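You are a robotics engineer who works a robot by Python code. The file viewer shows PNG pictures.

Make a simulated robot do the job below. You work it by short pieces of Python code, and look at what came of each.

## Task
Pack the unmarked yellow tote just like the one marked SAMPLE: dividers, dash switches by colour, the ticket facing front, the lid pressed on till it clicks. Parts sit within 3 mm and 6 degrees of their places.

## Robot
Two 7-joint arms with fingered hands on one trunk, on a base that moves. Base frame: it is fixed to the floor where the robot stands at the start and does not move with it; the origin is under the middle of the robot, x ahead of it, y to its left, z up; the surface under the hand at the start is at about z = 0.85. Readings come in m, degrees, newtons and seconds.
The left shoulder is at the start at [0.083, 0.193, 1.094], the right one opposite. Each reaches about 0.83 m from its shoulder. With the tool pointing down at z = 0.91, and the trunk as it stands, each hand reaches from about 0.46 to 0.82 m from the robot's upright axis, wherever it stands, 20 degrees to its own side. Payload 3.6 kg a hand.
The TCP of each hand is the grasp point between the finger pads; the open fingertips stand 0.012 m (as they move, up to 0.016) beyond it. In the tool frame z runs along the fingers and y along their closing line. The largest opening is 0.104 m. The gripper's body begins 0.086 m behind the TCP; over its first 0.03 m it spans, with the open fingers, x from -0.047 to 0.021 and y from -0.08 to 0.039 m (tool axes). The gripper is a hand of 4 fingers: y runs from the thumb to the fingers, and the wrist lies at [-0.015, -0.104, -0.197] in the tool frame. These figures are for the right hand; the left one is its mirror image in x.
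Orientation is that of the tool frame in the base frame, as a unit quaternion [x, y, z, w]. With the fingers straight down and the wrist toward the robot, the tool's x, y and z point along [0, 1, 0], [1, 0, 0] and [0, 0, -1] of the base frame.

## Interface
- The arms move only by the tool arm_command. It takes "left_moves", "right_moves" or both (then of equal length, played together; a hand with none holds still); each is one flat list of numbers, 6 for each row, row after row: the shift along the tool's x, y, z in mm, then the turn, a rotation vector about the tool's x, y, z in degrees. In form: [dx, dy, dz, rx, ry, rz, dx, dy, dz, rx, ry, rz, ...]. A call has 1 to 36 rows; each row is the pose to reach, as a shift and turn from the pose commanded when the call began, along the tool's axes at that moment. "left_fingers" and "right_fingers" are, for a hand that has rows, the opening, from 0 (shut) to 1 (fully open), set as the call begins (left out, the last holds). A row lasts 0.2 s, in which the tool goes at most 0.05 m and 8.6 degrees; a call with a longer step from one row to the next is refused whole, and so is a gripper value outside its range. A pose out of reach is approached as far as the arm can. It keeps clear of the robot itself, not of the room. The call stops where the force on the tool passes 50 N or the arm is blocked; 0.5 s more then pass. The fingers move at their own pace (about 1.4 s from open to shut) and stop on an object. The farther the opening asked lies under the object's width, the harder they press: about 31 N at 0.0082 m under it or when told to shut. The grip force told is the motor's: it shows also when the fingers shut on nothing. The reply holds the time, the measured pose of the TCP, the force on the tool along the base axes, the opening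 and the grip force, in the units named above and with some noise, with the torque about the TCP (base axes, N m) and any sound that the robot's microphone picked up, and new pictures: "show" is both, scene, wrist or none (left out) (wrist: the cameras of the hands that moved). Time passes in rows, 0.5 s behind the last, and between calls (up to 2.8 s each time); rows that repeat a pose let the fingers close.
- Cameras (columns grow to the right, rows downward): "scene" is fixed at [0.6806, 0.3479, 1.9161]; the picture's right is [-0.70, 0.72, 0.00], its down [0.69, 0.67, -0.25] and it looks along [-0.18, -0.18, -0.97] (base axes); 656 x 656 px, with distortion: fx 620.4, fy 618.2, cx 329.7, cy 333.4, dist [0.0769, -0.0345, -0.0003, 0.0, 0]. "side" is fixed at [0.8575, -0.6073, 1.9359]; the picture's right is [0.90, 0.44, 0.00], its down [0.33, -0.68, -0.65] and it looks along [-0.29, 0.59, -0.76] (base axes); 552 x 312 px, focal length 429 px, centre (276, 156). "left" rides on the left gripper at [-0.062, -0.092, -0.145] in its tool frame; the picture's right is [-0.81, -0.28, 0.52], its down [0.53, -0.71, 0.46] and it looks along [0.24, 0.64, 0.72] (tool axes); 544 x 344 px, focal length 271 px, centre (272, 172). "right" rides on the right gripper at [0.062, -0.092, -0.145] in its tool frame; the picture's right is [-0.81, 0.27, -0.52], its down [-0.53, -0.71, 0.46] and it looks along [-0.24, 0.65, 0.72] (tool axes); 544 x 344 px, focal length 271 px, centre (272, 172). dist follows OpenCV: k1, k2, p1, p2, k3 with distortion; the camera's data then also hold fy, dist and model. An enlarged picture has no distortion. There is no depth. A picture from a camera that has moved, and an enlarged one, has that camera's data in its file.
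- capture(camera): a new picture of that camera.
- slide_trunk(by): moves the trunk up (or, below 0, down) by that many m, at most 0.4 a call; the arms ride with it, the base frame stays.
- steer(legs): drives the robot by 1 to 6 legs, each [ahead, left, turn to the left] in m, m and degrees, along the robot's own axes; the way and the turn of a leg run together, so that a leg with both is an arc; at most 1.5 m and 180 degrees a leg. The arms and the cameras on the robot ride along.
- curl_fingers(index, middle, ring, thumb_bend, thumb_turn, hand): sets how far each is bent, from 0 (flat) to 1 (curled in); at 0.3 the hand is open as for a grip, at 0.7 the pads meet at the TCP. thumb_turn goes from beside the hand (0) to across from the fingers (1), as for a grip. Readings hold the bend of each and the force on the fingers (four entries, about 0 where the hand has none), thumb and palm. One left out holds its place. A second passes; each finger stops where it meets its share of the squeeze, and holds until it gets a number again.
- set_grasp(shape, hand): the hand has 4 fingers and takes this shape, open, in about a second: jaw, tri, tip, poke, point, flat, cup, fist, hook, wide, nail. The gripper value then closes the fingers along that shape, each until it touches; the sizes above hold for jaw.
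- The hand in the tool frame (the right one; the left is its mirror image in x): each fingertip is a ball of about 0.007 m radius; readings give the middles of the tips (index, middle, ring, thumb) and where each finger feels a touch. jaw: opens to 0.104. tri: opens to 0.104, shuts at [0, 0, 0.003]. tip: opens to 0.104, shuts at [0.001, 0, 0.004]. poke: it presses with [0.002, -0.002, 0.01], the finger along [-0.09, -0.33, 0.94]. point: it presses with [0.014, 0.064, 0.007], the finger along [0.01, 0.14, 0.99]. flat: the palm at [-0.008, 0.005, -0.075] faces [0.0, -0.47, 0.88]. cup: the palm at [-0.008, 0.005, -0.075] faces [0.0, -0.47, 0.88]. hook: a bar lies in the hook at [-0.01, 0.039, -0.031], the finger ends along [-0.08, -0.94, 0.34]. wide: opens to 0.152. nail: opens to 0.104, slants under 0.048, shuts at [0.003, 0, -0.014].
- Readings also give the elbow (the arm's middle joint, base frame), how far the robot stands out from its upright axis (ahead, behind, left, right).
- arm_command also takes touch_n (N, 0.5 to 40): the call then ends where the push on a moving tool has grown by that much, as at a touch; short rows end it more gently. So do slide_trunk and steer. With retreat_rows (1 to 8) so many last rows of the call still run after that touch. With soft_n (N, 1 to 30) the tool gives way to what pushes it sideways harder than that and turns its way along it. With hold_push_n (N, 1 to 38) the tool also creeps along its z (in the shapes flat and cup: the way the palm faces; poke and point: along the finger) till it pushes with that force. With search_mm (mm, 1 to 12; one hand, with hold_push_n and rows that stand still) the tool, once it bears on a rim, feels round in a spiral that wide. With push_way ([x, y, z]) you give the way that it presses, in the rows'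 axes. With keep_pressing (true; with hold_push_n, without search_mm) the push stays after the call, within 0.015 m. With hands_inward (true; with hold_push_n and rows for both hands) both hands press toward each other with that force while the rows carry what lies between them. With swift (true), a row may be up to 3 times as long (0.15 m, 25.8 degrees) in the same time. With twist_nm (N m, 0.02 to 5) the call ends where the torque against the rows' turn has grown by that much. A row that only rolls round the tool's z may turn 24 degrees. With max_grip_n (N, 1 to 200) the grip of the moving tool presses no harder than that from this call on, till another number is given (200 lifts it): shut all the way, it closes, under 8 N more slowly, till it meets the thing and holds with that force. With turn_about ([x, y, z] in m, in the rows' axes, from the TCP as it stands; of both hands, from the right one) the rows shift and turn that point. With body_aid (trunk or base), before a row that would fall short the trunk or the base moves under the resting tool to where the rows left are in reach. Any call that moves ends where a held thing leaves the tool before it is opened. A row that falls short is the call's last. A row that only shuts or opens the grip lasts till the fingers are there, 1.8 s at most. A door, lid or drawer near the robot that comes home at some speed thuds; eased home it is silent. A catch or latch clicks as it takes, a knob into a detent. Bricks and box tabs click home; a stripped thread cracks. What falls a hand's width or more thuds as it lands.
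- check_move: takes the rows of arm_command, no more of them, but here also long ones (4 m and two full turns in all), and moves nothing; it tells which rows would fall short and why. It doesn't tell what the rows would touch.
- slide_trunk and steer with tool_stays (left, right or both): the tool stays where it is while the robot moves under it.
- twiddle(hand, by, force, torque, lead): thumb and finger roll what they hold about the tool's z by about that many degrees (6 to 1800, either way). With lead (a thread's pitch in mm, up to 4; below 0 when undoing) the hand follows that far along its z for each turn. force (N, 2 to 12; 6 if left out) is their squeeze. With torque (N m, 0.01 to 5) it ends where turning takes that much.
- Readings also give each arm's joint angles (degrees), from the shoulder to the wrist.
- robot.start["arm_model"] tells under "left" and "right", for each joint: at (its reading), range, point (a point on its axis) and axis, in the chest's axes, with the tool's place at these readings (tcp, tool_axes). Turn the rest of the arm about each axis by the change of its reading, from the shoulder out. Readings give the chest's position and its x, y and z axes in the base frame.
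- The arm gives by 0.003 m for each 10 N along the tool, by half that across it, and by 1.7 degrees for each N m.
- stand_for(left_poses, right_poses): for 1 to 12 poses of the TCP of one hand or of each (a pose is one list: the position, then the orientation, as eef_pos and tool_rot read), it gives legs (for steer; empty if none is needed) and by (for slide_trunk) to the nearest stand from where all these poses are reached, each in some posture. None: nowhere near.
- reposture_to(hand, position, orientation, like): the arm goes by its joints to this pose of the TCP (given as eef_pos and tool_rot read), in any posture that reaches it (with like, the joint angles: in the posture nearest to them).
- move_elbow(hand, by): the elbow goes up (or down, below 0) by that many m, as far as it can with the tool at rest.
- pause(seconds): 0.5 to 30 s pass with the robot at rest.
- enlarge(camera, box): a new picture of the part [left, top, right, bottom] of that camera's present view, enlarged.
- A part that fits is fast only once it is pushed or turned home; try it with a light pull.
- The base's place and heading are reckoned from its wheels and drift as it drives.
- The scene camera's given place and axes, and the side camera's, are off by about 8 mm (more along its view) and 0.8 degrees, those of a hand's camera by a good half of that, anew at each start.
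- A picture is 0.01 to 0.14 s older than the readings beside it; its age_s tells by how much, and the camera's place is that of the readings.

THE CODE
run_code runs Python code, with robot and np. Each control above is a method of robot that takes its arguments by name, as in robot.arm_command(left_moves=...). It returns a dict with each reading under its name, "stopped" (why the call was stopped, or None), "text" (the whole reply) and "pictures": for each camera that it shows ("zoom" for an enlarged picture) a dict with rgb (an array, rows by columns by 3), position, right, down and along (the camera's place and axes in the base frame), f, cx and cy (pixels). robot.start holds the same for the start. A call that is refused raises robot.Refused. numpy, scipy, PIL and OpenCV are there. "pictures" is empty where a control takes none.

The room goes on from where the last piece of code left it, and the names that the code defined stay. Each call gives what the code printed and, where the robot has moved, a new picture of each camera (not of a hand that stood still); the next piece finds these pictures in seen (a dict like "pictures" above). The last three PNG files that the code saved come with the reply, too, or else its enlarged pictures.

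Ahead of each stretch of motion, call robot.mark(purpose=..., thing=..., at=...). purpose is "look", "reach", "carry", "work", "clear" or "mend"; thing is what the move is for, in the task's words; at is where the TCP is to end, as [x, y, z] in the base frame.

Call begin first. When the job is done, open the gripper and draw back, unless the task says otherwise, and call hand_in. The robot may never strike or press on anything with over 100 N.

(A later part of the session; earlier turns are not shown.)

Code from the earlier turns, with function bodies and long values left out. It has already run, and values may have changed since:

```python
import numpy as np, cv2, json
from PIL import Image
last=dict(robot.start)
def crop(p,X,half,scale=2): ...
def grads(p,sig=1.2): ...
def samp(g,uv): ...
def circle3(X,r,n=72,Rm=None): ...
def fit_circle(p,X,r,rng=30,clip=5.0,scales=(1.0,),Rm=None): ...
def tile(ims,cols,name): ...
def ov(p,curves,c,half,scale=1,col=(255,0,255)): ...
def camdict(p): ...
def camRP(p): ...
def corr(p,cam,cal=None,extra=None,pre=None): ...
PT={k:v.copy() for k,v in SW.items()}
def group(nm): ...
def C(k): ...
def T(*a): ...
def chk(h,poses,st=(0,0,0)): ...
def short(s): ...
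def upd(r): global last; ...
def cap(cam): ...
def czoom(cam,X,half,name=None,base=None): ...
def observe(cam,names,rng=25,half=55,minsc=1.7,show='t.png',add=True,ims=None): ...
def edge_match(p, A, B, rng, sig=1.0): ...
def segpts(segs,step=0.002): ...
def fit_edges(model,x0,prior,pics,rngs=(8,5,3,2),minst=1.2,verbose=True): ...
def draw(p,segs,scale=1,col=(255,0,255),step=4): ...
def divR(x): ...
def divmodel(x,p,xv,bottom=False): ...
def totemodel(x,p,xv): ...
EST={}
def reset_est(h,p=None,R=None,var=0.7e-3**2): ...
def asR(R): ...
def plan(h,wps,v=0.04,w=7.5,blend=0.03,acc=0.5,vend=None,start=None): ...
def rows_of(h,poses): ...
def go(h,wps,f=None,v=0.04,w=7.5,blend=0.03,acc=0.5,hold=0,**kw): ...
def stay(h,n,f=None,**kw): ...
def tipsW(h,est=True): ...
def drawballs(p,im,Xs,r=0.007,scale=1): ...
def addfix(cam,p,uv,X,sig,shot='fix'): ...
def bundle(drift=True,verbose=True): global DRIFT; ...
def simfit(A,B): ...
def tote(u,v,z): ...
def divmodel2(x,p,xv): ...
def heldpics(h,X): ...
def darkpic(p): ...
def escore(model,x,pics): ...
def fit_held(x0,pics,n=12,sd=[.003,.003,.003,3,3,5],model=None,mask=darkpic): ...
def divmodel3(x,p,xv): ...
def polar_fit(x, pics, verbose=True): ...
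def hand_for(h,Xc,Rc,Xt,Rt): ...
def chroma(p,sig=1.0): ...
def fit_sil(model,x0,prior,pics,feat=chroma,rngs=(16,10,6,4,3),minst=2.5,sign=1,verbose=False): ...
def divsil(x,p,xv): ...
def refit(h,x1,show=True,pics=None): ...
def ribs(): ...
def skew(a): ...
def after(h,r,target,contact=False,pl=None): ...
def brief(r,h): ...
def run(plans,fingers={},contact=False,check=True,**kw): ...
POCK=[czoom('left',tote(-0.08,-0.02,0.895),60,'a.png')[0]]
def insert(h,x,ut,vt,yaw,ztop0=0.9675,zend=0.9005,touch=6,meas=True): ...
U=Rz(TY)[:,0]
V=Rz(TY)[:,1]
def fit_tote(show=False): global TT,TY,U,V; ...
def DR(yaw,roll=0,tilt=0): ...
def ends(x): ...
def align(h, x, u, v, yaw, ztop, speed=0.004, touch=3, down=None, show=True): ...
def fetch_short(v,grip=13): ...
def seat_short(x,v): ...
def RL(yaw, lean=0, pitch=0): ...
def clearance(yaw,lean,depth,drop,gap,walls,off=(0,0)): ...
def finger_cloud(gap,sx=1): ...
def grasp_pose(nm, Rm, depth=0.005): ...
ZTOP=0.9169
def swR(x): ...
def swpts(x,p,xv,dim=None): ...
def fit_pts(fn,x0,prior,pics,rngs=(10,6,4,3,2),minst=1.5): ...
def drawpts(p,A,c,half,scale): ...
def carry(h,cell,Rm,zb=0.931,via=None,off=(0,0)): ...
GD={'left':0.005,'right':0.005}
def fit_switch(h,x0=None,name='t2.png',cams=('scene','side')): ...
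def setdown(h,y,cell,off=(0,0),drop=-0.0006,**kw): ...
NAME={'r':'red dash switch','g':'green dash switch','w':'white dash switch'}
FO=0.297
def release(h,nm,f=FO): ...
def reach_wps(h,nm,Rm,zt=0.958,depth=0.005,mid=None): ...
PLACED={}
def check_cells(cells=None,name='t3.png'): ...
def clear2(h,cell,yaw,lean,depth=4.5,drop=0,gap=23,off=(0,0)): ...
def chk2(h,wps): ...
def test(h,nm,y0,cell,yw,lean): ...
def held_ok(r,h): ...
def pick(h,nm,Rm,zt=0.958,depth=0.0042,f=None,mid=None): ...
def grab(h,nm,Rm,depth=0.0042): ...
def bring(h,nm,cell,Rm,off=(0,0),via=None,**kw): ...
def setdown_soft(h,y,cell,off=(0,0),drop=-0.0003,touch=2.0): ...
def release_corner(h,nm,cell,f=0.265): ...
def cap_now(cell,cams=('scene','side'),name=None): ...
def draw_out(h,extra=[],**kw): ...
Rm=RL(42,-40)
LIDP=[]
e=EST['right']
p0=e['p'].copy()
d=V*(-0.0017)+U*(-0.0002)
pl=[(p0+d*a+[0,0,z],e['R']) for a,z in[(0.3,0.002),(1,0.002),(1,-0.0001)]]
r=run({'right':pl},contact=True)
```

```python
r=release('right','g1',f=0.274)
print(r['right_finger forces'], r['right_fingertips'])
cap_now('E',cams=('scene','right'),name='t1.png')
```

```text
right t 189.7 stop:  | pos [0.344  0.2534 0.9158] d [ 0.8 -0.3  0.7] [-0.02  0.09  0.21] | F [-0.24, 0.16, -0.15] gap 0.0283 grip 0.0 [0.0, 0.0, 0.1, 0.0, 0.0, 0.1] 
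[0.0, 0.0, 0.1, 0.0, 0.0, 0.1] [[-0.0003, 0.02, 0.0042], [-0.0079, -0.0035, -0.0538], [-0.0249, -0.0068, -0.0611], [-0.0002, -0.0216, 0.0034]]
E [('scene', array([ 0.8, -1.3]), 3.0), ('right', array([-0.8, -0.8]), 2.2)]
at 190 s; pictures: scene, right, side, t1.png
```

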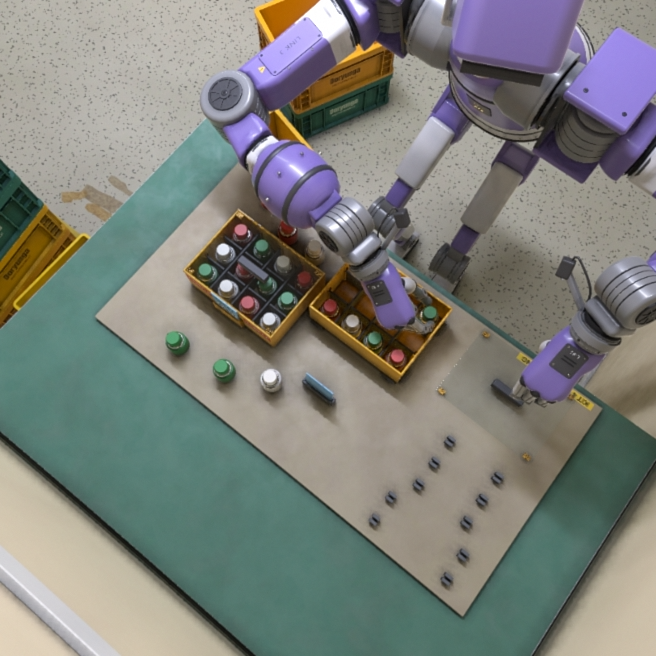

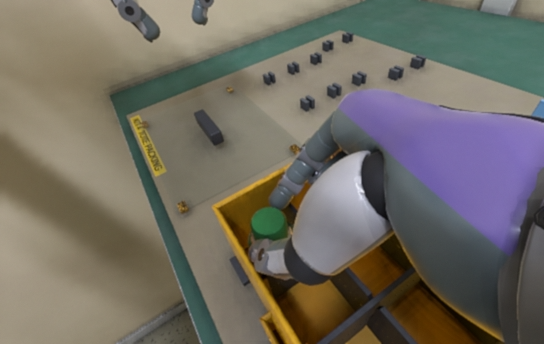

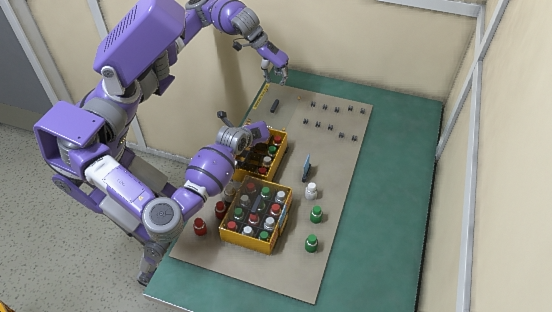

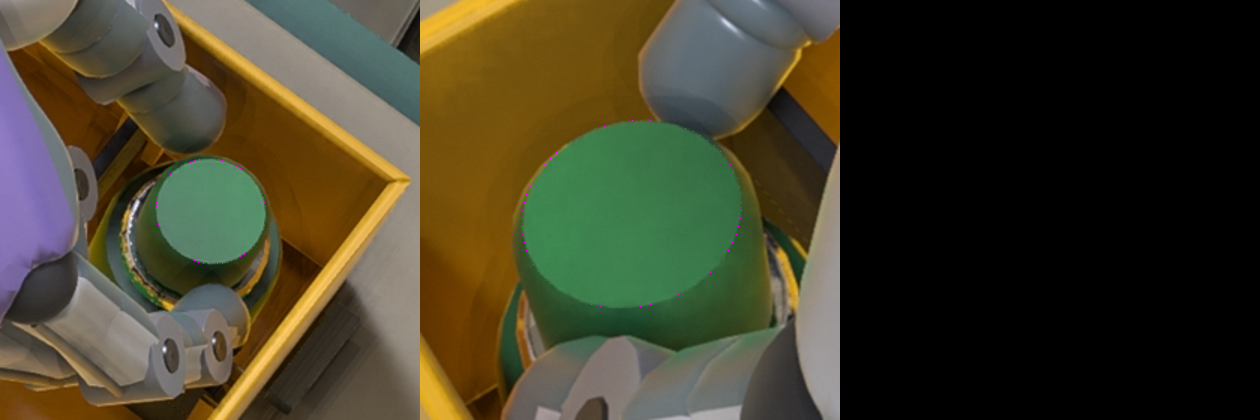

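```python
h='right'
for nm,cell,opts in [('w2','K',[(10,10),(10,15),(10,5),(15,20)]),('g2','F',[(5,10),(5,0),(5,15)]),('g3','G',[(10,30),(10,10),(10,20)]),('r1','A',[(45,72),(45,80)]),('r2','B',[(45,45),(50,45),(55,45)]),('w1','J',[(60,72),(60,80),(50,75)])]:
    for y0,yw in opts:
        print(nm,cell,y0,yw,test(h,nm,y0,cell,yw,0),clear2(h,cell,yw,0,gap=31))
```

```text
w2 K 10 10 ok ([np.float64(8.0), np.float64(31.2)], np.float64(2.2))
w2 K 10 15 ok ([np.float64(5.0), np.float64(31.2)], np.float64(3.4))
w2 K 10 5 ok ([np.float64(11.1), np.float64(31.0)], np.float64(1.4))
w2 K 15 20 ok ([np.float64(2.1), np.float64(31.6)], np.float64(4.1))
g2 F 5 10 ok ([np.float64(8.6), np.float64(31.2)], np.float64(2.2))
g2 F 5 0 ok ([np.float64(14.5), np.float64(30.7)], np.float64(1.1))
g2 F 5 15 ok ([np.float64(5.8), np.float64(31.2)], np.float64(3.4))
g3 G 10 30 ok ([np.float64(33.2), np.float64(35.2)], np.float64(7.6))
g3 G 10 10 ok ([np.float64(31.2), np.float64(31.5)], np.float64(2.2))
g3 G 10 20 ok ([np.float64(31.6), np.float64(33.3)], np.float64(4.1))
r1 A 45 72 ok ([np.float64(4.2), np.float64(31.4)], np.float64(3.3))
r1 A 45 80 ok ([np.float64(8.6), np.float64(31.2)], np.float64(1.8))
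r2 B 45 45 ok ([np.float64(37.7), np.float64(38.1)], np.float64(14.0))
r2 B 50 45 ok ([np.float64(37.7), np.float64(38.1)], np.float64(14.0))
r2 B 55 45 ok ([np.float64(37.7), np.float64(38.1)], np.float64(14.0))
w1 J 60 72 ok ([np.float64(4.2), np.float64(31.7)], np.float64(3.3))
w1 J 60 80 ok ([np.float64(8.6), np.float64(30.9)], np.float64(1.8))
w1 J 50 75 ok ([np.float64(5.8), np.float64(31.3)], np.float64(2.9))
at 190 s; pictures: scene, side
```

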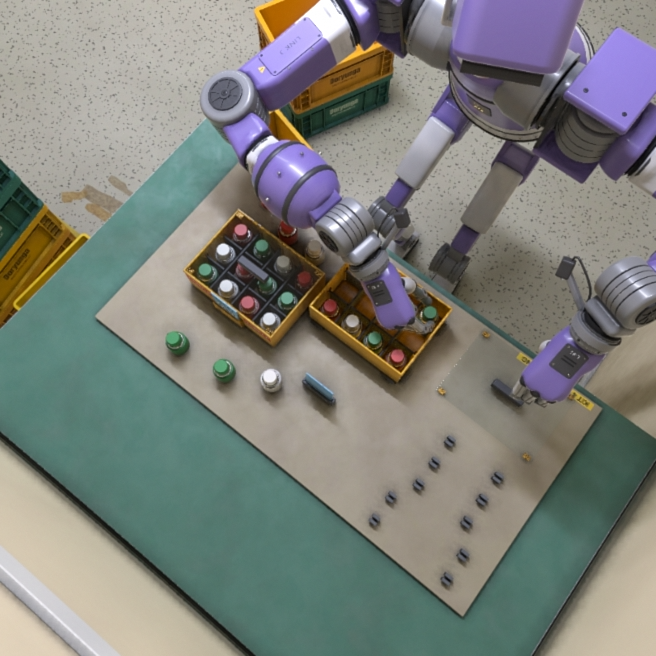

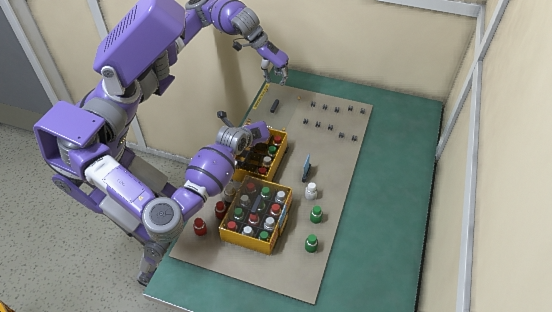

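```python
robot.mark(purpose='clear',thing=NAME['g'],at=list(EST['right']['p']+[0.011,-0.009,0.047]))
r=run({'right':draw_out('right')})
o=cap_now('E',cams=('scene',),name='t1.png')
assert np.linalg.norm(o[0][1])<2.3
r=pick('right','w2',RL(15),depth=0.004,f=FO)
y=bring('right','w2','K',RL(15))
```

```text
right t 191.3 stop:  | pos [0.356  0.2418 0.9628] d [ 1.5 -1.8  0.6] [-0.03  0.06  0.19] | F [0.0, -0.2, -0.2] gap 0.0306 grip 0.2 [0.0, 0.1, 0.0, 0.0, 0.0, 0.0] 
E [('scene', array([ 0.6, -1.2]), 1.9)]
right t 193.8 stop:  | pos [0.6137 0.1422 0.9134] d [ 1.2 -0.5  0.8] [-0.22  0.07  0.08] | F [-0.2, -0.2, -0.4] gap 0.0326 grip 0.1 [0.0, 0.0, 0.0, 0.1, 0.0, 0.1] 
right t 194.9 stop:  | pos [0.6121 0.1437 0.9124] d [0.1 0.8 0.3] [-0.03 -0.06  0.08] | F [0.4, 0.1, 0.4] gap 0.0222 grip 6.4 [4.0, 0.0, 0.0, 0.0, 4.1, 0.0] [[-0.0003, 0.0109, 0.0041], None, None, [0.0015, -0.0139, 0.003]]
right t 197.8 stop:  | pos [0.3874 0.2646 0.9839] d [-0.8  1.  -0.3] [-0.05 -0.08  0.07] | F [0.5, 0.2, -0.8] gap 0.0198 grip 5.6 [5.0, 0.1, 0.0, 0.0, 4.9, 0.0] [[-0.0001, 0.011, 0.0041], None, None, [0.0001, -0.0131, 0.0026]]
[[0.0013, 0.0162, 0.0048], [-0.0082, -0.0027, -0.0579], [-0.0248, -0.0052, -0.065], [0.0004, -0.0183, 0.0023]]
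   488.0 [ 0.3883  0.2646  0.9832  0.126   0.5288 -0.0002 -0.      0.0003] [87.0, 198.0, 203.0]
   483.0 [ 0.3883  0.2646  0.9832  0.1525  0.5281 -0.0003  0.      0.0002] [82.0, 198.0, 203.0]
   482.0 [ 0.3883  0.2645  0.9833  0.1638  0.5429 -0.0003  0.0001  0.0002] [81.0, 198.0, 203.0]
top [  0.3  73.5 983.2] bottom [ -0.2  73.7 929.2] tilt [0.1 0.5]
at 198 s; pictures: scene, right, side, t1.png, t2.png
```

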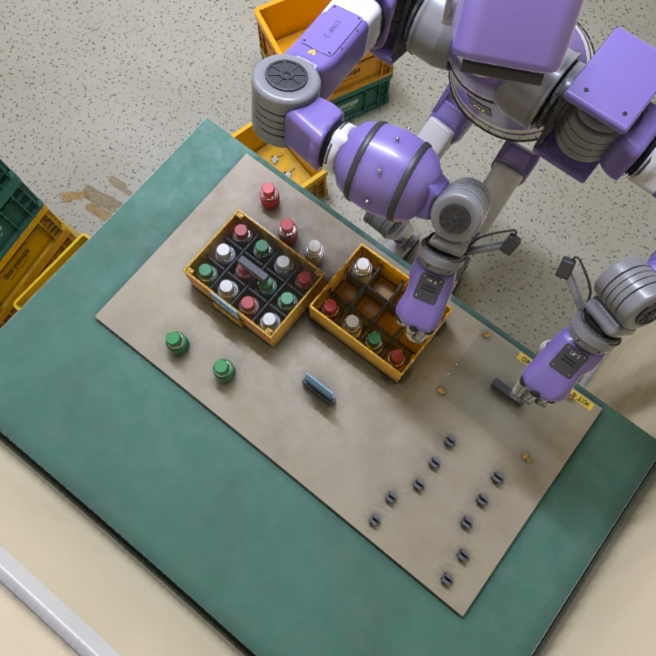

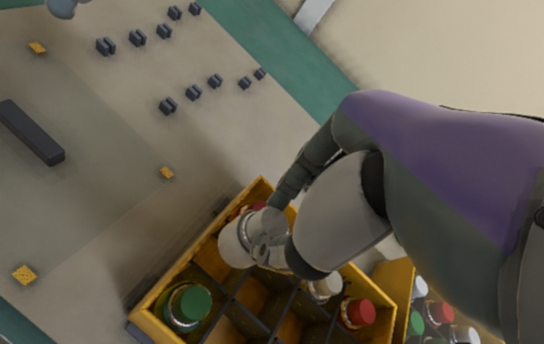

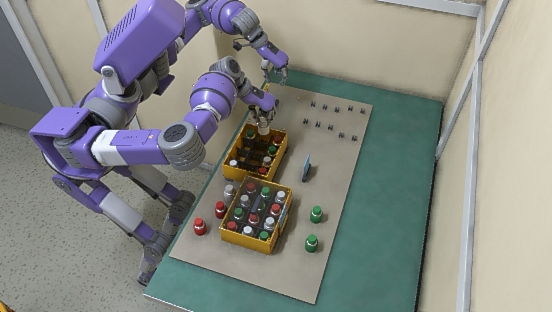

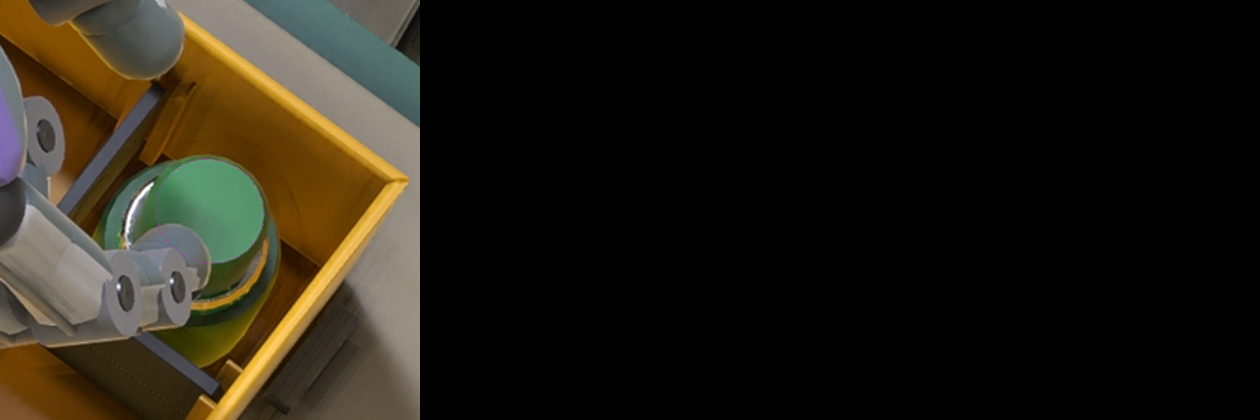

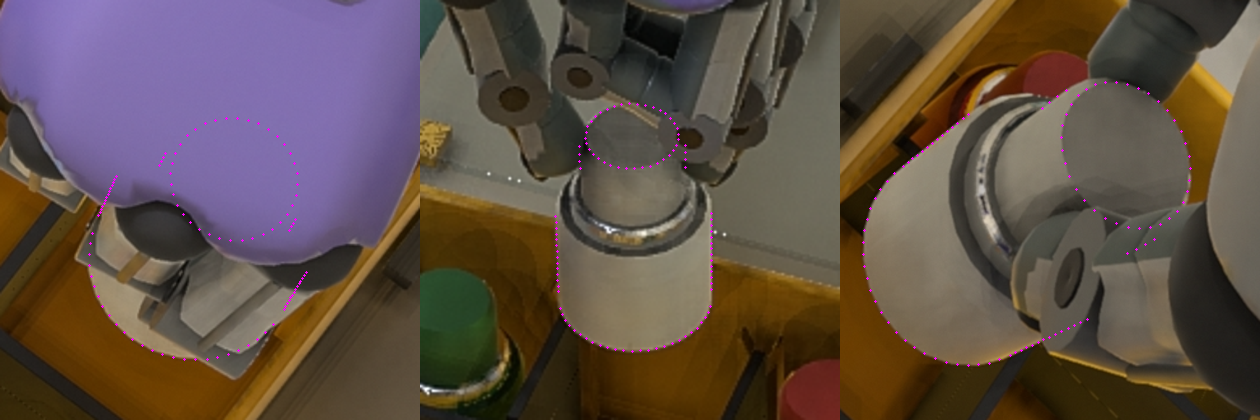

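```python
LIDP2=[corr(cap('right'),'right')]
for X,hf in [((0.345,0.43,0.875),50),((0.29,0.345,0.862),35),((0.41,0.36,0.862),35),((0.39,0.525,0.862),35)]:
    try: LIDP2.append(czoom('right',np.array(X),hf)[1])
    except Exception as ex: print(ex)
r=setdown_soft('right',y,'K',off=(0,-0.0003))
cap_now('K',cams=('scene','side','right'),name='t1.png')
```

```text
shift mm [  0.2  -1.9 -66.6]
right t 201.0 stop:  | pos [0.3853 0.2629 0.9176] d [-3.1  1.2  0. ] [-0.14 -0.01  0.07] | F [0.7, -1.1, -0.1] gap 0.0203 grip 5.8 [5.0, 0.0, 0.0, 0.0, 4.9, 0.0] [[0.0, 0.011, 0.0041], None, None, [0.0015, -0.0117, 0.0027]]
left to go mm 0.0
K [('scene', array([0.8, 4.7]), 0.7), ('side', array([-2.3, -0. ]), 0.8), ('right', array([-1.9, -0. ]), 1.8)]
at 201 s; pictures: scene, right, side, t1.png
```

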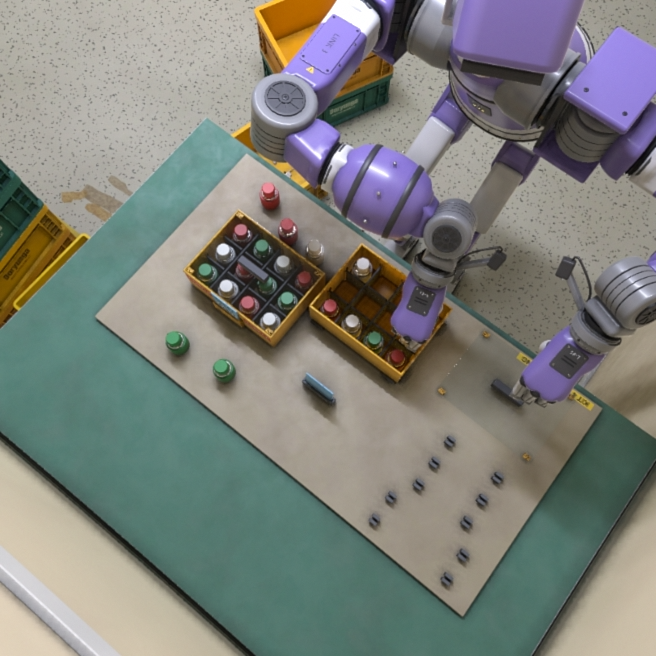

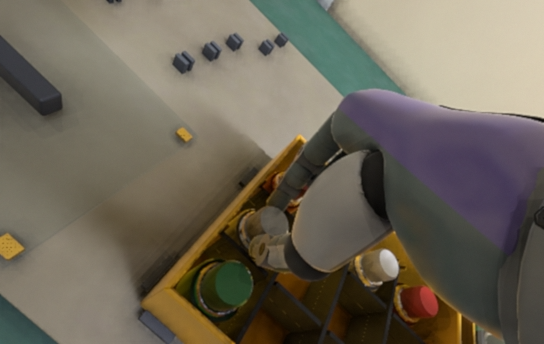

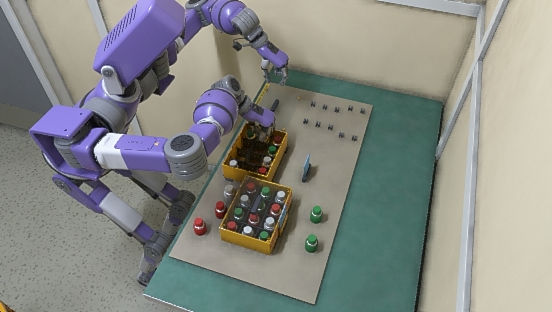

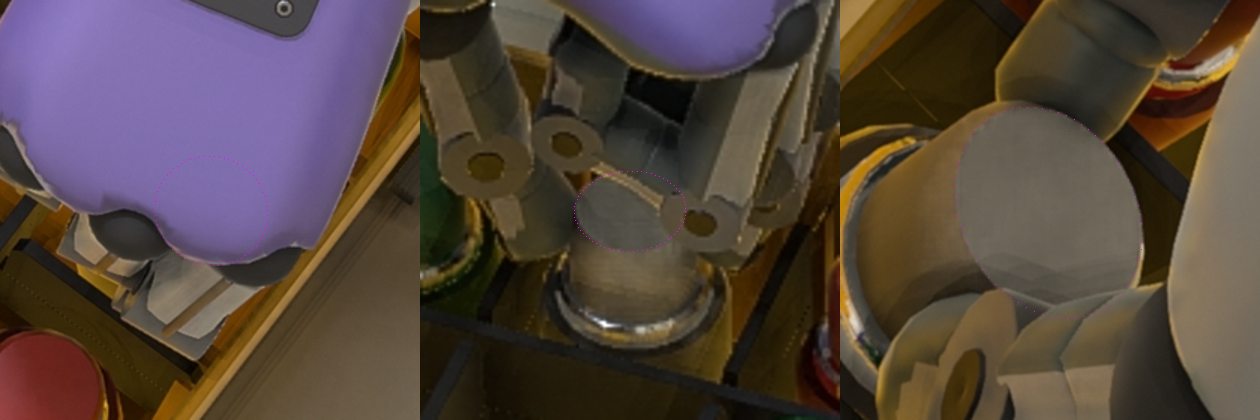

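```python
y2=fit_switch('right',x0=np.r_[tote(-0.002,0.072,ZTOP),0,0],cams=('side',))
for i in range(3):
    c=cap('right'); print(c['position'])
print(EST['right']['p'], last['right_eef_pos'], last['right_joints'] if 'right_joints' in last else [k for k in last if k.startswith('right')])
```

```text
214.0 [ 0.386   0.2628  0.9171  0.282  -0.967   0.0002 -0.0001 -0.0001] [87.0, 127.0]
   208.0 [ 0.3861  0.263   0.9172  0.4091 -0.0835 -0.0001 -0.0003 -0.0002] [87.0, 121.0]
   196.0 [0.3857 0.2627 0.9174 0.3511 1.623  0.0001 0.0001 0.0001] [78.0, 118.0]
top [ -2.2  72.  917.1] bottom [ -1.2  72.2 863.1] tilt [ 0.3 -1. ]
[0.277  0.2859 1.0613]
[0.277  0.2859 1.0613]
[0.277  0.2859 1.0613]
[0.3884 0.2617 0.9176] [0.3853, 0.2629, 0.9176] ['right_eef_pos', 'right_tool_rot', 'right_force', 'right_ft_torque', 'right_finger_gap', 'right_finger_force', 'right_shape', 'right_bend', 'right_finger forces', 'right_fingertips', 'right_joint angles', 'right_elbow', 'right_mean force', "right joints allow a turn about the tool's z of", 'right_touch']
at 201 s; pictures: t2.png
```

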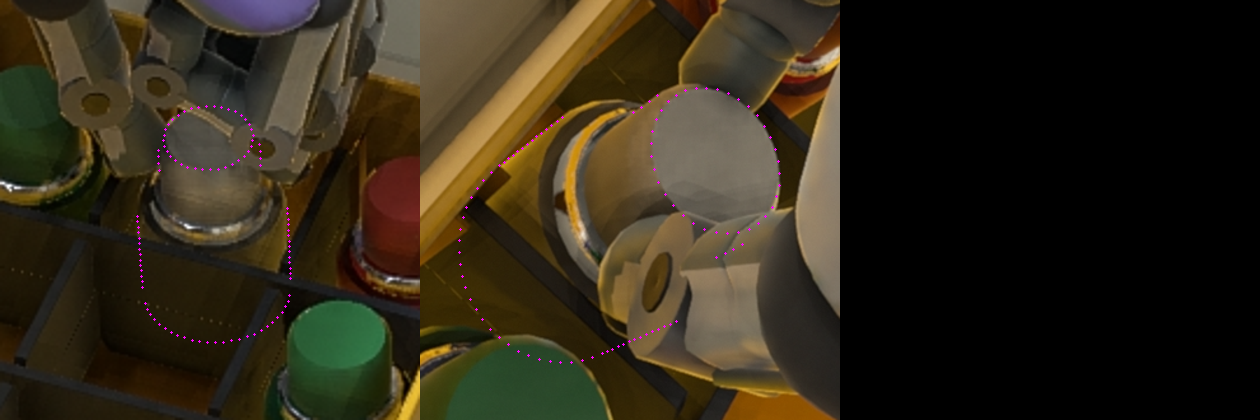

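```python
def nudge(h,du,dv,lift=0.002,dz=-0.0001):
    e=EST[h]; p0=e['p'].copy(); d=(U*du+V*dv)/1000
    return run({h:[(p0+d*a+[0,0,z],e['R']) for a,z in[(0.4,lift),(1,lift),(1,dz)]]},contact=True)
r=nudge('right',1.8,0,dz=-0.0003)
cap_now('K',cams=('side','right'),name='t1.png')
```

```text
right t 201.9 stop:  | pos [0.3892 0.2624 0.9188] d [-0.9  0.5  1.5] [-0.08  0.08  0.07] | F [1.4, 0.7, -0.6] gap 0.0203 grip 6.0 [5.0, 0.1, 0.1, 0.0, 5.0, 0.0] [[0.0017, 0.0112, 0.0045], None, None, [0.0008, -0.0126, 0.0034]]
K [('side', array([-5.4, -0.7]), 0.6), ('right', array([ 1.7, -0.6]), 1.7)]
at 202 s; pictures: scene, side, t1.png
```

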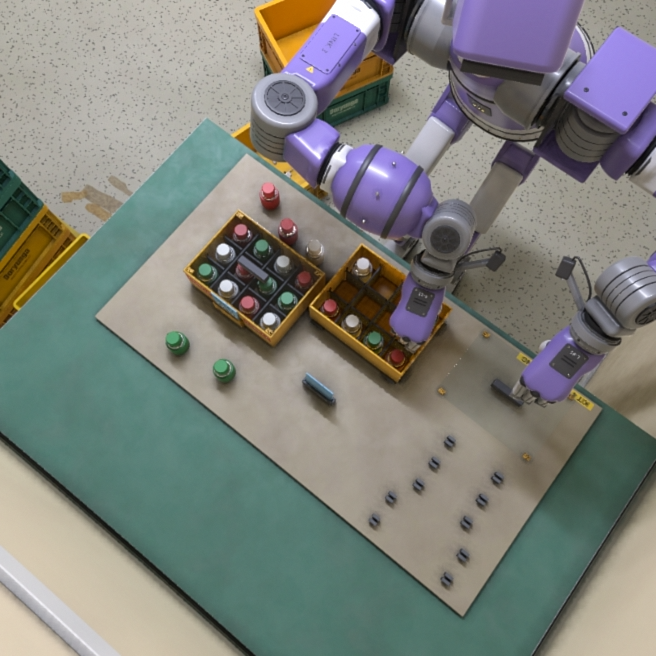

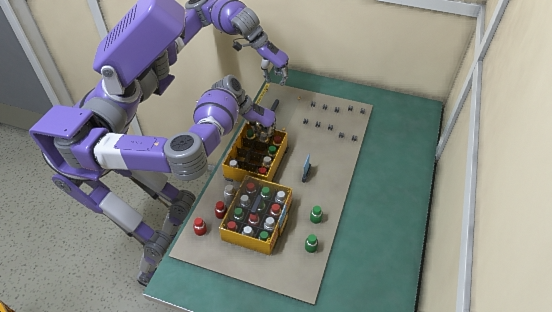

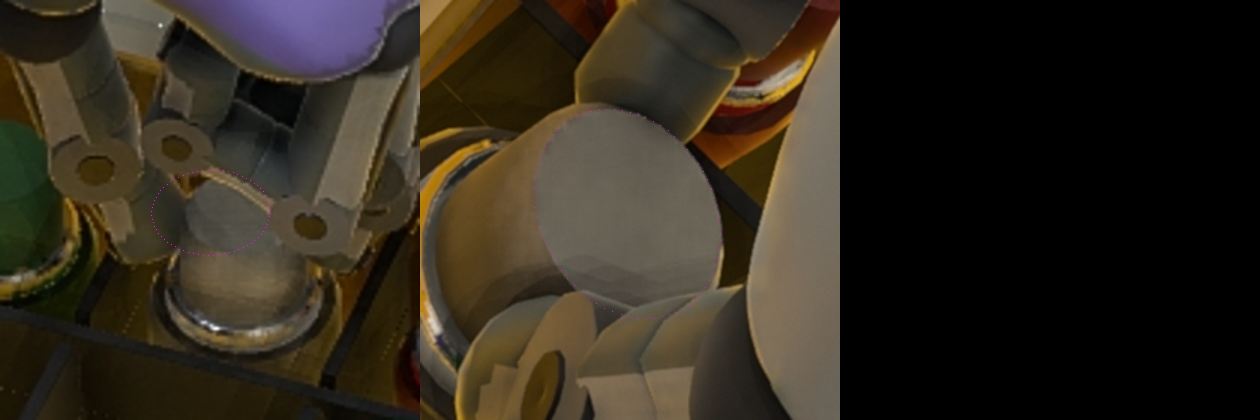

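```python
y2=fit_switch('right',x0=np.r_[tote(0.001,0.072,ZTOP),0,0],cams=('side',))
```

```text
213.0 [ 0.3888  0.263   0.9183  0.4626  1.9619 -0.0002 -0.0001  0.0002] [81.0, 132.0]
   211.0 [ 0.3887  0.263   0.9183  0.4364  0.6843 -0.     -0.0001  0.0001] [78.0, 133.0]
   197.0 [ 0.3889  0.2631  0.9181  0.5163 -0.8635  0.0002 -0.0004 -0.0003] [67.0, 130.0]
top [  0.7  71.8 918.3] bottom [ -1.1  72.5 864.3] tilt [0.5 2. ]
at 202 s; pictures: t2.png
```

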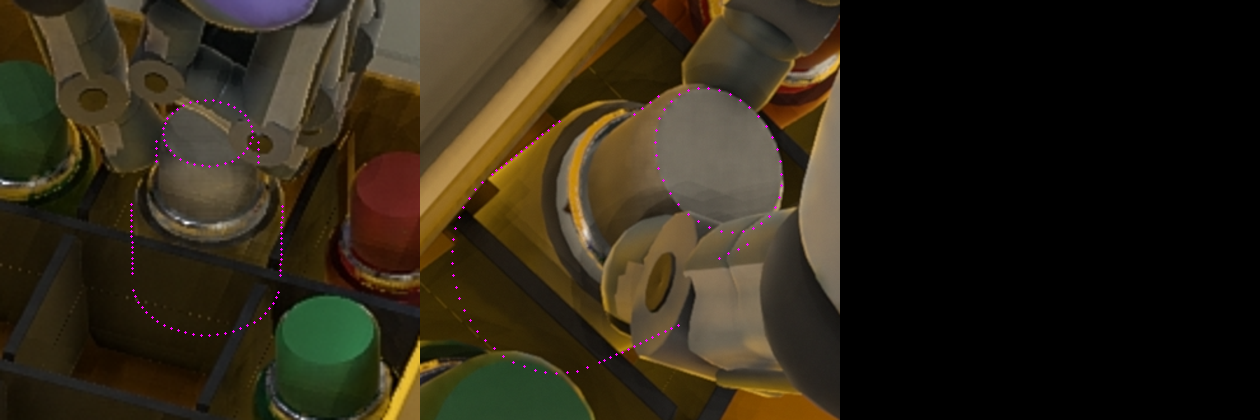

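```python
def release(h,nm,f=FO,dz=0):
    robot.mark(purpose='clear',thing=NAME[nm[0]],at=list(EST[h]['p']+[0,0,0.04]))
    e=EST[h]
    return run({h:[(e['p']+[0,0,dz],e['R'])]*(3 if dz else 1)},{h:f},check=False,contact=True)
r=release('right','w2',f=0.285,dz=-0.001); PLACED['K']='w2'
y2=fit_switch('right',x0=np.r_[tote(0.0,0.072,ZTOP),0,0],cams=('side',))
```

```text
right t 203.8 stop:  | pos [0.3891 0.2614 0.9159] d [-1.  -0.5 -0.4] [0.02 0.02 0.07] | F [0.19, 0.14, -0.08] gap 0.0293 grip 0.0 [0.1, 0.1, 0.0, 0.0, 0.0, 0.0] 
   211.0 [ 0.3885  0.2626  0.9171  0.0739  1.623  -0.0004  0.      0.0004] [85.0, 126.0]
   210.0 [ 0.3886  0.2626  0.9169  0.2266  0.1667 -0.     -0.0001  0.0001] [74.0, 136.0]
   209.0 [ 0.3889  0.2627  0.9165  0.1217 -1.907   0.0002 -0.0003 -0.0003] [76.0, 133.0]
top [  0.3  71.4 917.1] bottom [ -1.2  71.7 863.1] tilt [0.1 1.6]
at 204 s; pictures: scene, right, side, t2.png
```

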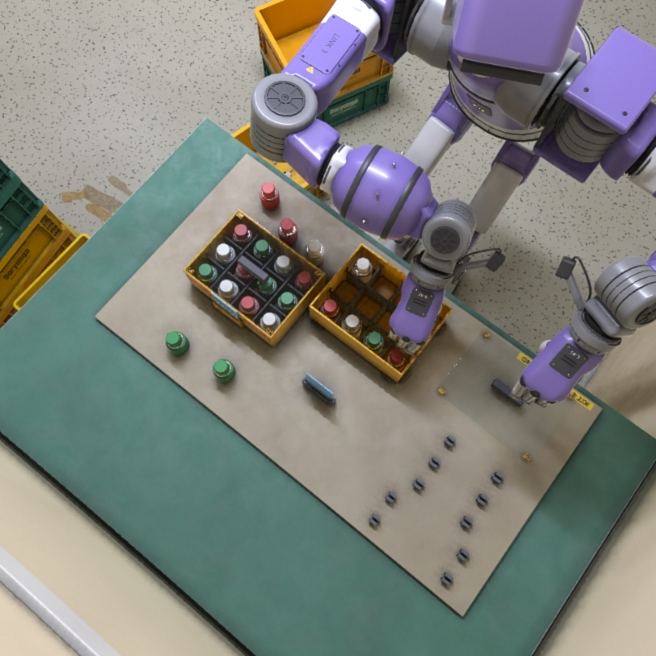

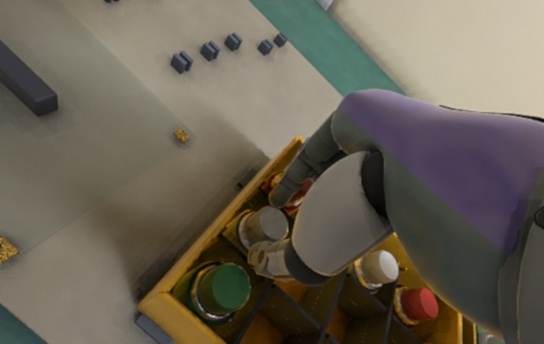

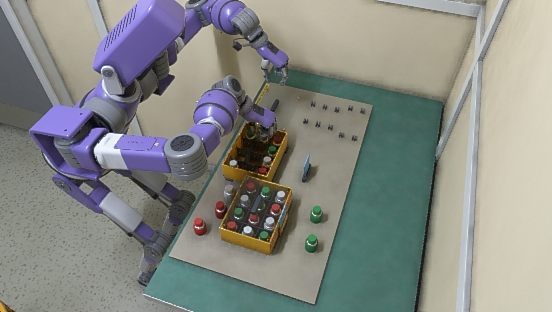

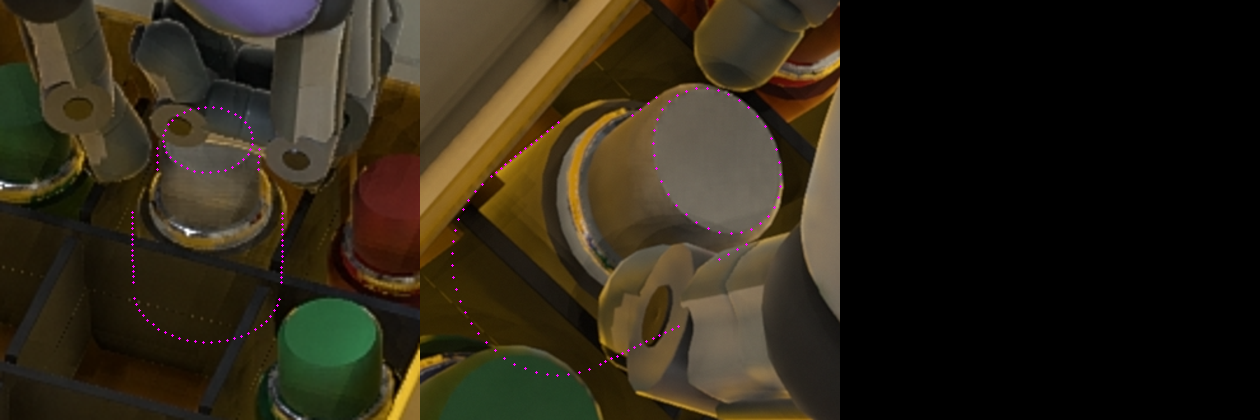

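```python
def pick2(h,nm,Rm,zt=0.958,depth=0.0042,f=None,mid=None):
    robot.mark(purpose='reach',thing=NAME[nm[0]],at=list(PT[nm]-[0,0,0.002]))
    e=EST[h]; p0=e['p'].copy(); pl=[(p0+[0,0,d],e['R']) for d in (0.003,0.011)]
    pg,Rg=grasp_pose(nm,Rm,depth)
    w=[(np.r_[p0[:2],zt],None,0.015)]+([mid] if mid is not None else [])+[(np.r_[pg[:2],zt],Rg,0.02),(pg,Rg)]
    pl+=plan(h,w,v=0.038,w=8,acc=0.4,start=pl[-1])
    r=run({h:pl},{h:f}); GD[h]=depth
    assert not r['stopped'] and max(r[h+'_finger forces'])<0.6,'touch on the way'
    return grab(h,nm,Rm,depth)
print(test('right','g3',12,'F',15,0))
r=pick2('right','g3',RL(12))
check_cells(['K','E','D'],'t3.png')
y=bring('right','g3','F',RL(15),via=1.005)
```

```text
ok
right t 207.2 stop:  | pos [0.6568 0.0721 0.9131] d [-0.6 -0.4  0.9] [-0.02  0.31  0.19] | F [-0.2, -0.3, -0.2] gap 0.0291 grip 0.1 [0.0, 0.0, 0.0, 0.1, 0.0, 0.0] 
right t 208.5 stop:  | pos [0.6577 0.0734 0.9127] d [-0.   0.7  0.8] [-0.02  0.31  0.19] | F [0.2, 0.5, 0.5] gap 0.0191 grip 6.2 [5.4, 0.0, 0.0, 0.1, 5.6, 0.0] [[0.0004, 0.0101, 0.004], None, None, [0.0004, -0.0114, 0.0032]]
K w2 | scene d(u,v)=(0.3,-1.4) r1.03 sc3.3 | side d(u,v)=(0.4,-1.1) r1.03 sc3.2
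E g1 | scene d(u,v)=(0.7,-1.4) r1.00 sc2.9 | side d(u,v)=(0.6,-1.2) r1.01 sc2.4
D r4 | scene d(u,v)=(0.5,0.2) r1.00 sc3.2 | side d(u,v)=(0.0,0.0) r1.03 sc2.5
right t 211.4 stop:  | pos [0.4035 0.1208 0.985 ] d [-1.7  0.3  0.7] [ 0.06  0.09 -0.29] | F [0.0, 0.9, -0.5] gap 0.0188 grip 6.5 [5.2, 0.0, 0.1, 0.0, 5.2, 0.0] [[-0.0003, 0.0104, 0.0048], None, None, [-0.0005, -0.0118, 0.003]]
[[0.0006, 0.0159, 0.0038], [-0.0083, -0.0023, -0.0578], [-0.0252, -0.0044, -0.066], [0.0001, -0.0176, 0.004]]
   450.0 [ 0.4043  0.1212  0.9853  0.1938 -0.1799 -0.0007  0.0003 -0.0006] [124.0, 156.0, 170.0]
   447.0 [ 0.4043  0.1211  0.9853  0.2491 -0.2164 -0.0008  0.0003 -0.0006] [123.0, 155.0, 169.0]
   446.0 [ 0.4043  0.1211  0.9853  0.2483 -0.2181 -0.0008  0.0003 -0.0006] [123.0, 154.0, 169.0]
top [ -1.2 -70.8 985.3] bottom [ -1.  -70.7 931.3] tilt [ 0.2 -0.2]
at 211 s; pictures: scene, right, side, t3.png, t2.png
```

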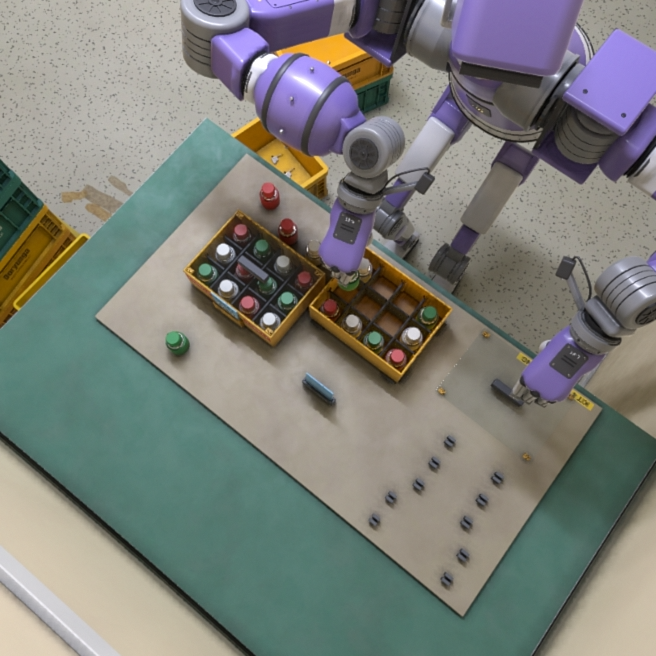

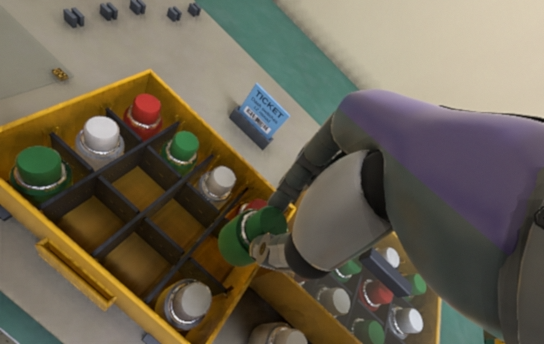

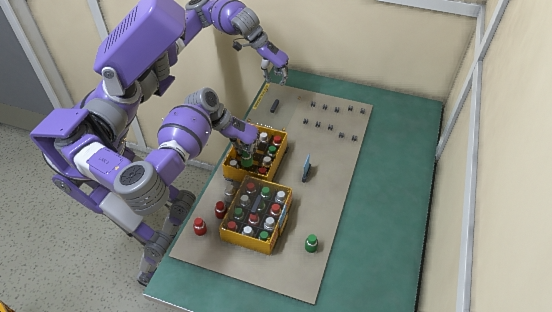

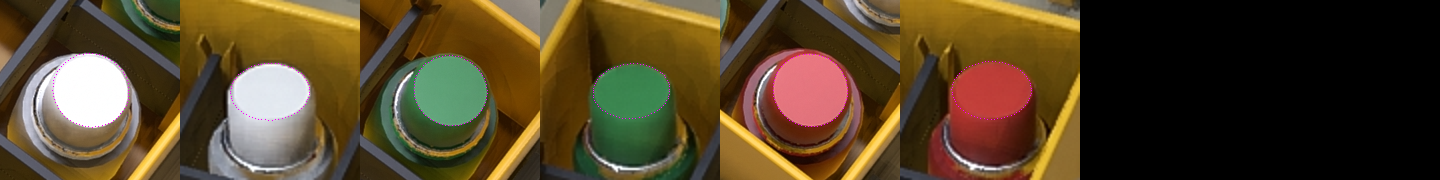

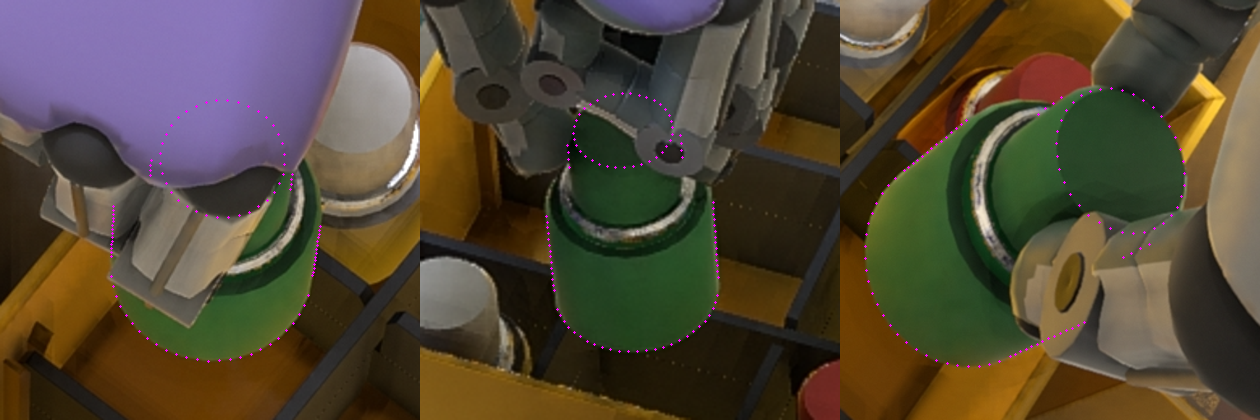

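```python
POCK.append(czoom('right',tote(-0.079,0.0,0.892),55)[1])
TIK=[czoom('right',np.array([0.563,0.209,0.905]),45)[1]]
RV1=corr(cap('right'),'right')
RV1z=[czoom('right',tote(*uv,0.925),50)[1] for uv in [(-0.07,0.09),(0.07,0.09),(-0.07,-0.06)]]
tile([Image.fromarray(p['rgb']) for p in [POCK[-1],TIK[-1]]],2,'t3.png')
r=setdown_soft('right',y,'F',off=(0,0.0002))
y2=fit_switch('right',x0=np.r_[tote(0.0,-0.072,ZTOP),0,0])
```

```text
shift mm [  1.2  -0.9 -68.7]
right t 215.0 stop: stopped in row 14 (right hand): the force on the tool changed by as mu | pos [0.407  0.1182 0.9161] d [ 0.6 -1.4  0. ] [ 0.13  0.18 -0.13] | F [0.4, -0.6, 1.5] gap 0.0188 grip 6.0 [5.5, 0.0, 0.0, 0.1, 5.6, 0.0] [[0.0005, 0.0105, 0.0037], None, None, [0.0004, -0.0117, 0.003]]
left to go mm 0.5
   262.0 [ 0.4075  0.1195  0.917   0.0271  0.5701 -0.0011  0.0008  0.    ] [74.0, 62.0, 126.0]
   260.0 [ 0.4073  0.1196  0.9167  0.1718 -0.1717 -0.0004  0.0006 -0.0003] [80.0, 63.0, 117.0]
   223.0 [ 0.4072  0.1204  0.9157 -2.8745  2.1261  0.0002 -0.0002  0.0003] [84.0, 58.0, 81.0]
top [  1.8 -72.9 917. ] bottom [  1.3 -72.8 863. ] tilt [0.  0.6]
at 215 s; pictures: scene, right, side, t3.png, t2.png
```

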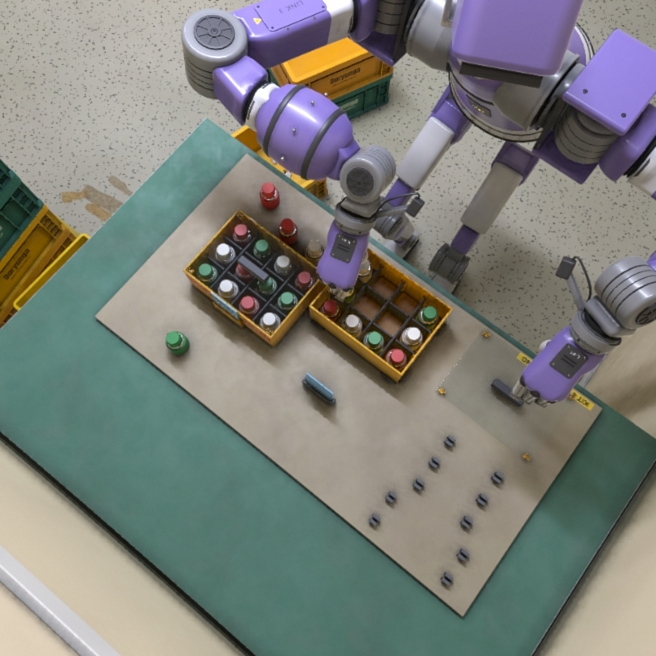

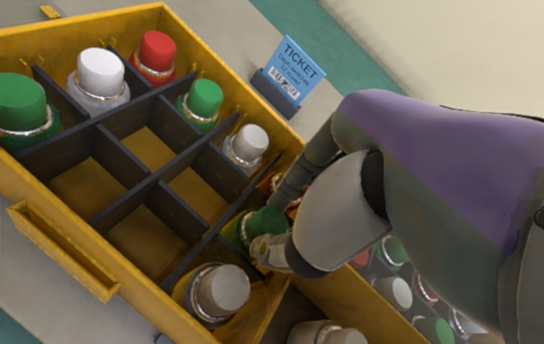

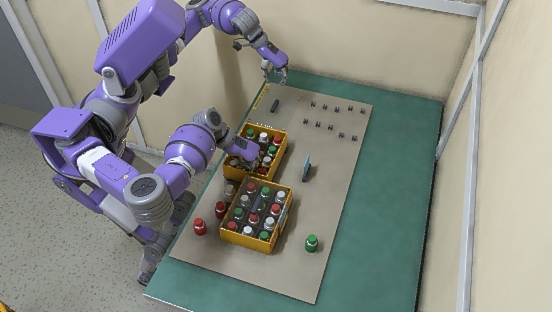

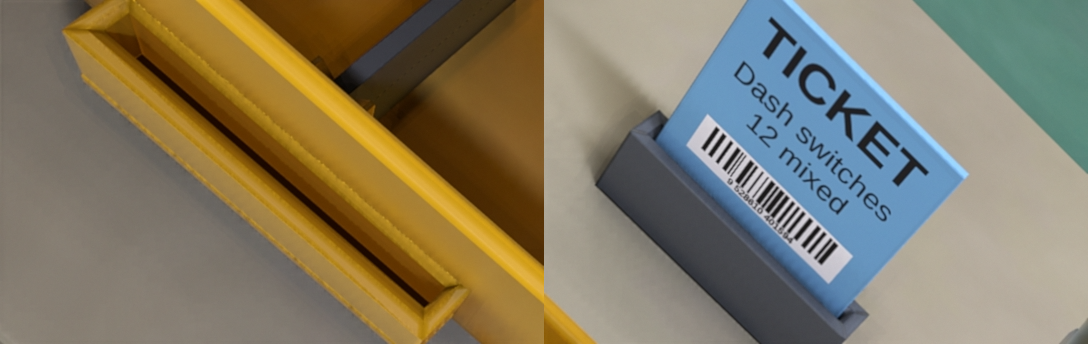

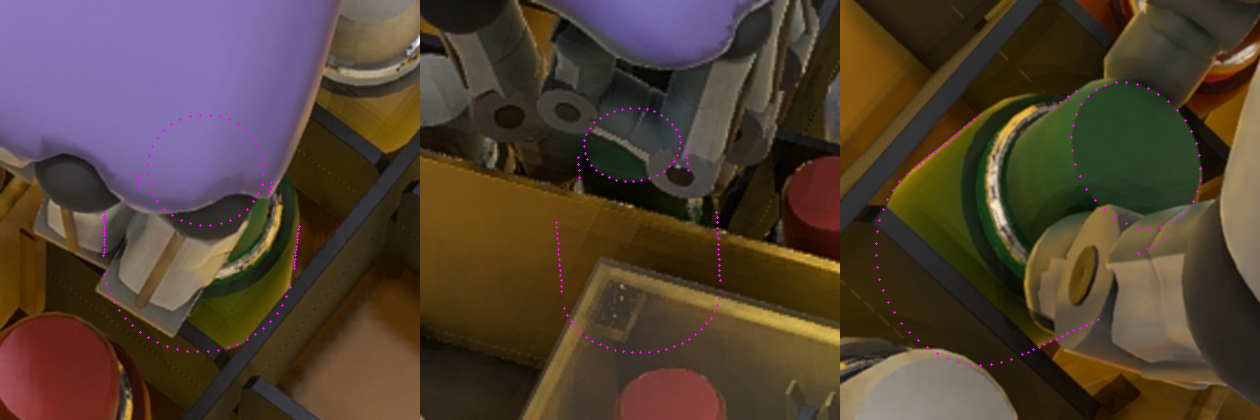

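```python
POCK.append(czoom('right',tote(-0.079,0.0,0.892),70)[1])
TIK.append(czoom('right',np.array([0.563,0.209,0.900]),60)[1])
RV2=corr(cap('right'),'right')
RV2z=[czoom('right',tote(*uv,0.925),60)[1] for uv in [(0.06,0.08),(-0.07,0.03),(-0.07,-0.05)]]
r=nudge('right',-1.0,0.4,dz=0.0002)
y2=fit_switch('right',x0=np.r_[tote(0.0,-0.072,ZTOP),0,0])
```

```text
right t 215.8 stop:  | pos [0.4056 0.1198 0.9189] d [ 0.3 -0.   2.6] [ 0.13  0.18 -0.13] | F [0.1, 0.0, 0.1] gap 0.0196 grip 5.6 [5.6, 0.0, 0.0, 0.0, 5.5, 0.0] [[0.0002, 0.0118, 0.0043], None, None, [-0.0002, -0.0116, 0.0035]]
   274.0 [ 0.4062  0.1206  0.9184 -0.1339  0.0299 -0.0004 -0.0005 -0.0002] [66.0, 82.0, 126.0]
   269.0 [ 0.4063  0.1205  0.9187 -0.276   0.6795 -0.0007 -0.0002 -0.0001] [62.0, 79.0, 128.0]
   267.0 [ 0.4065  0.1203  0.9191 -0.5088  2.0931 -0.0011  0.0001 -0.0001] [69.0, 73.0, 125.0]
top [  0.7 -71.6 918.4] bottom [  0.7 -71.7 864.4] tilt [-0.1  0. ]
at 216 s; pictures: scene, side, t2.png
```

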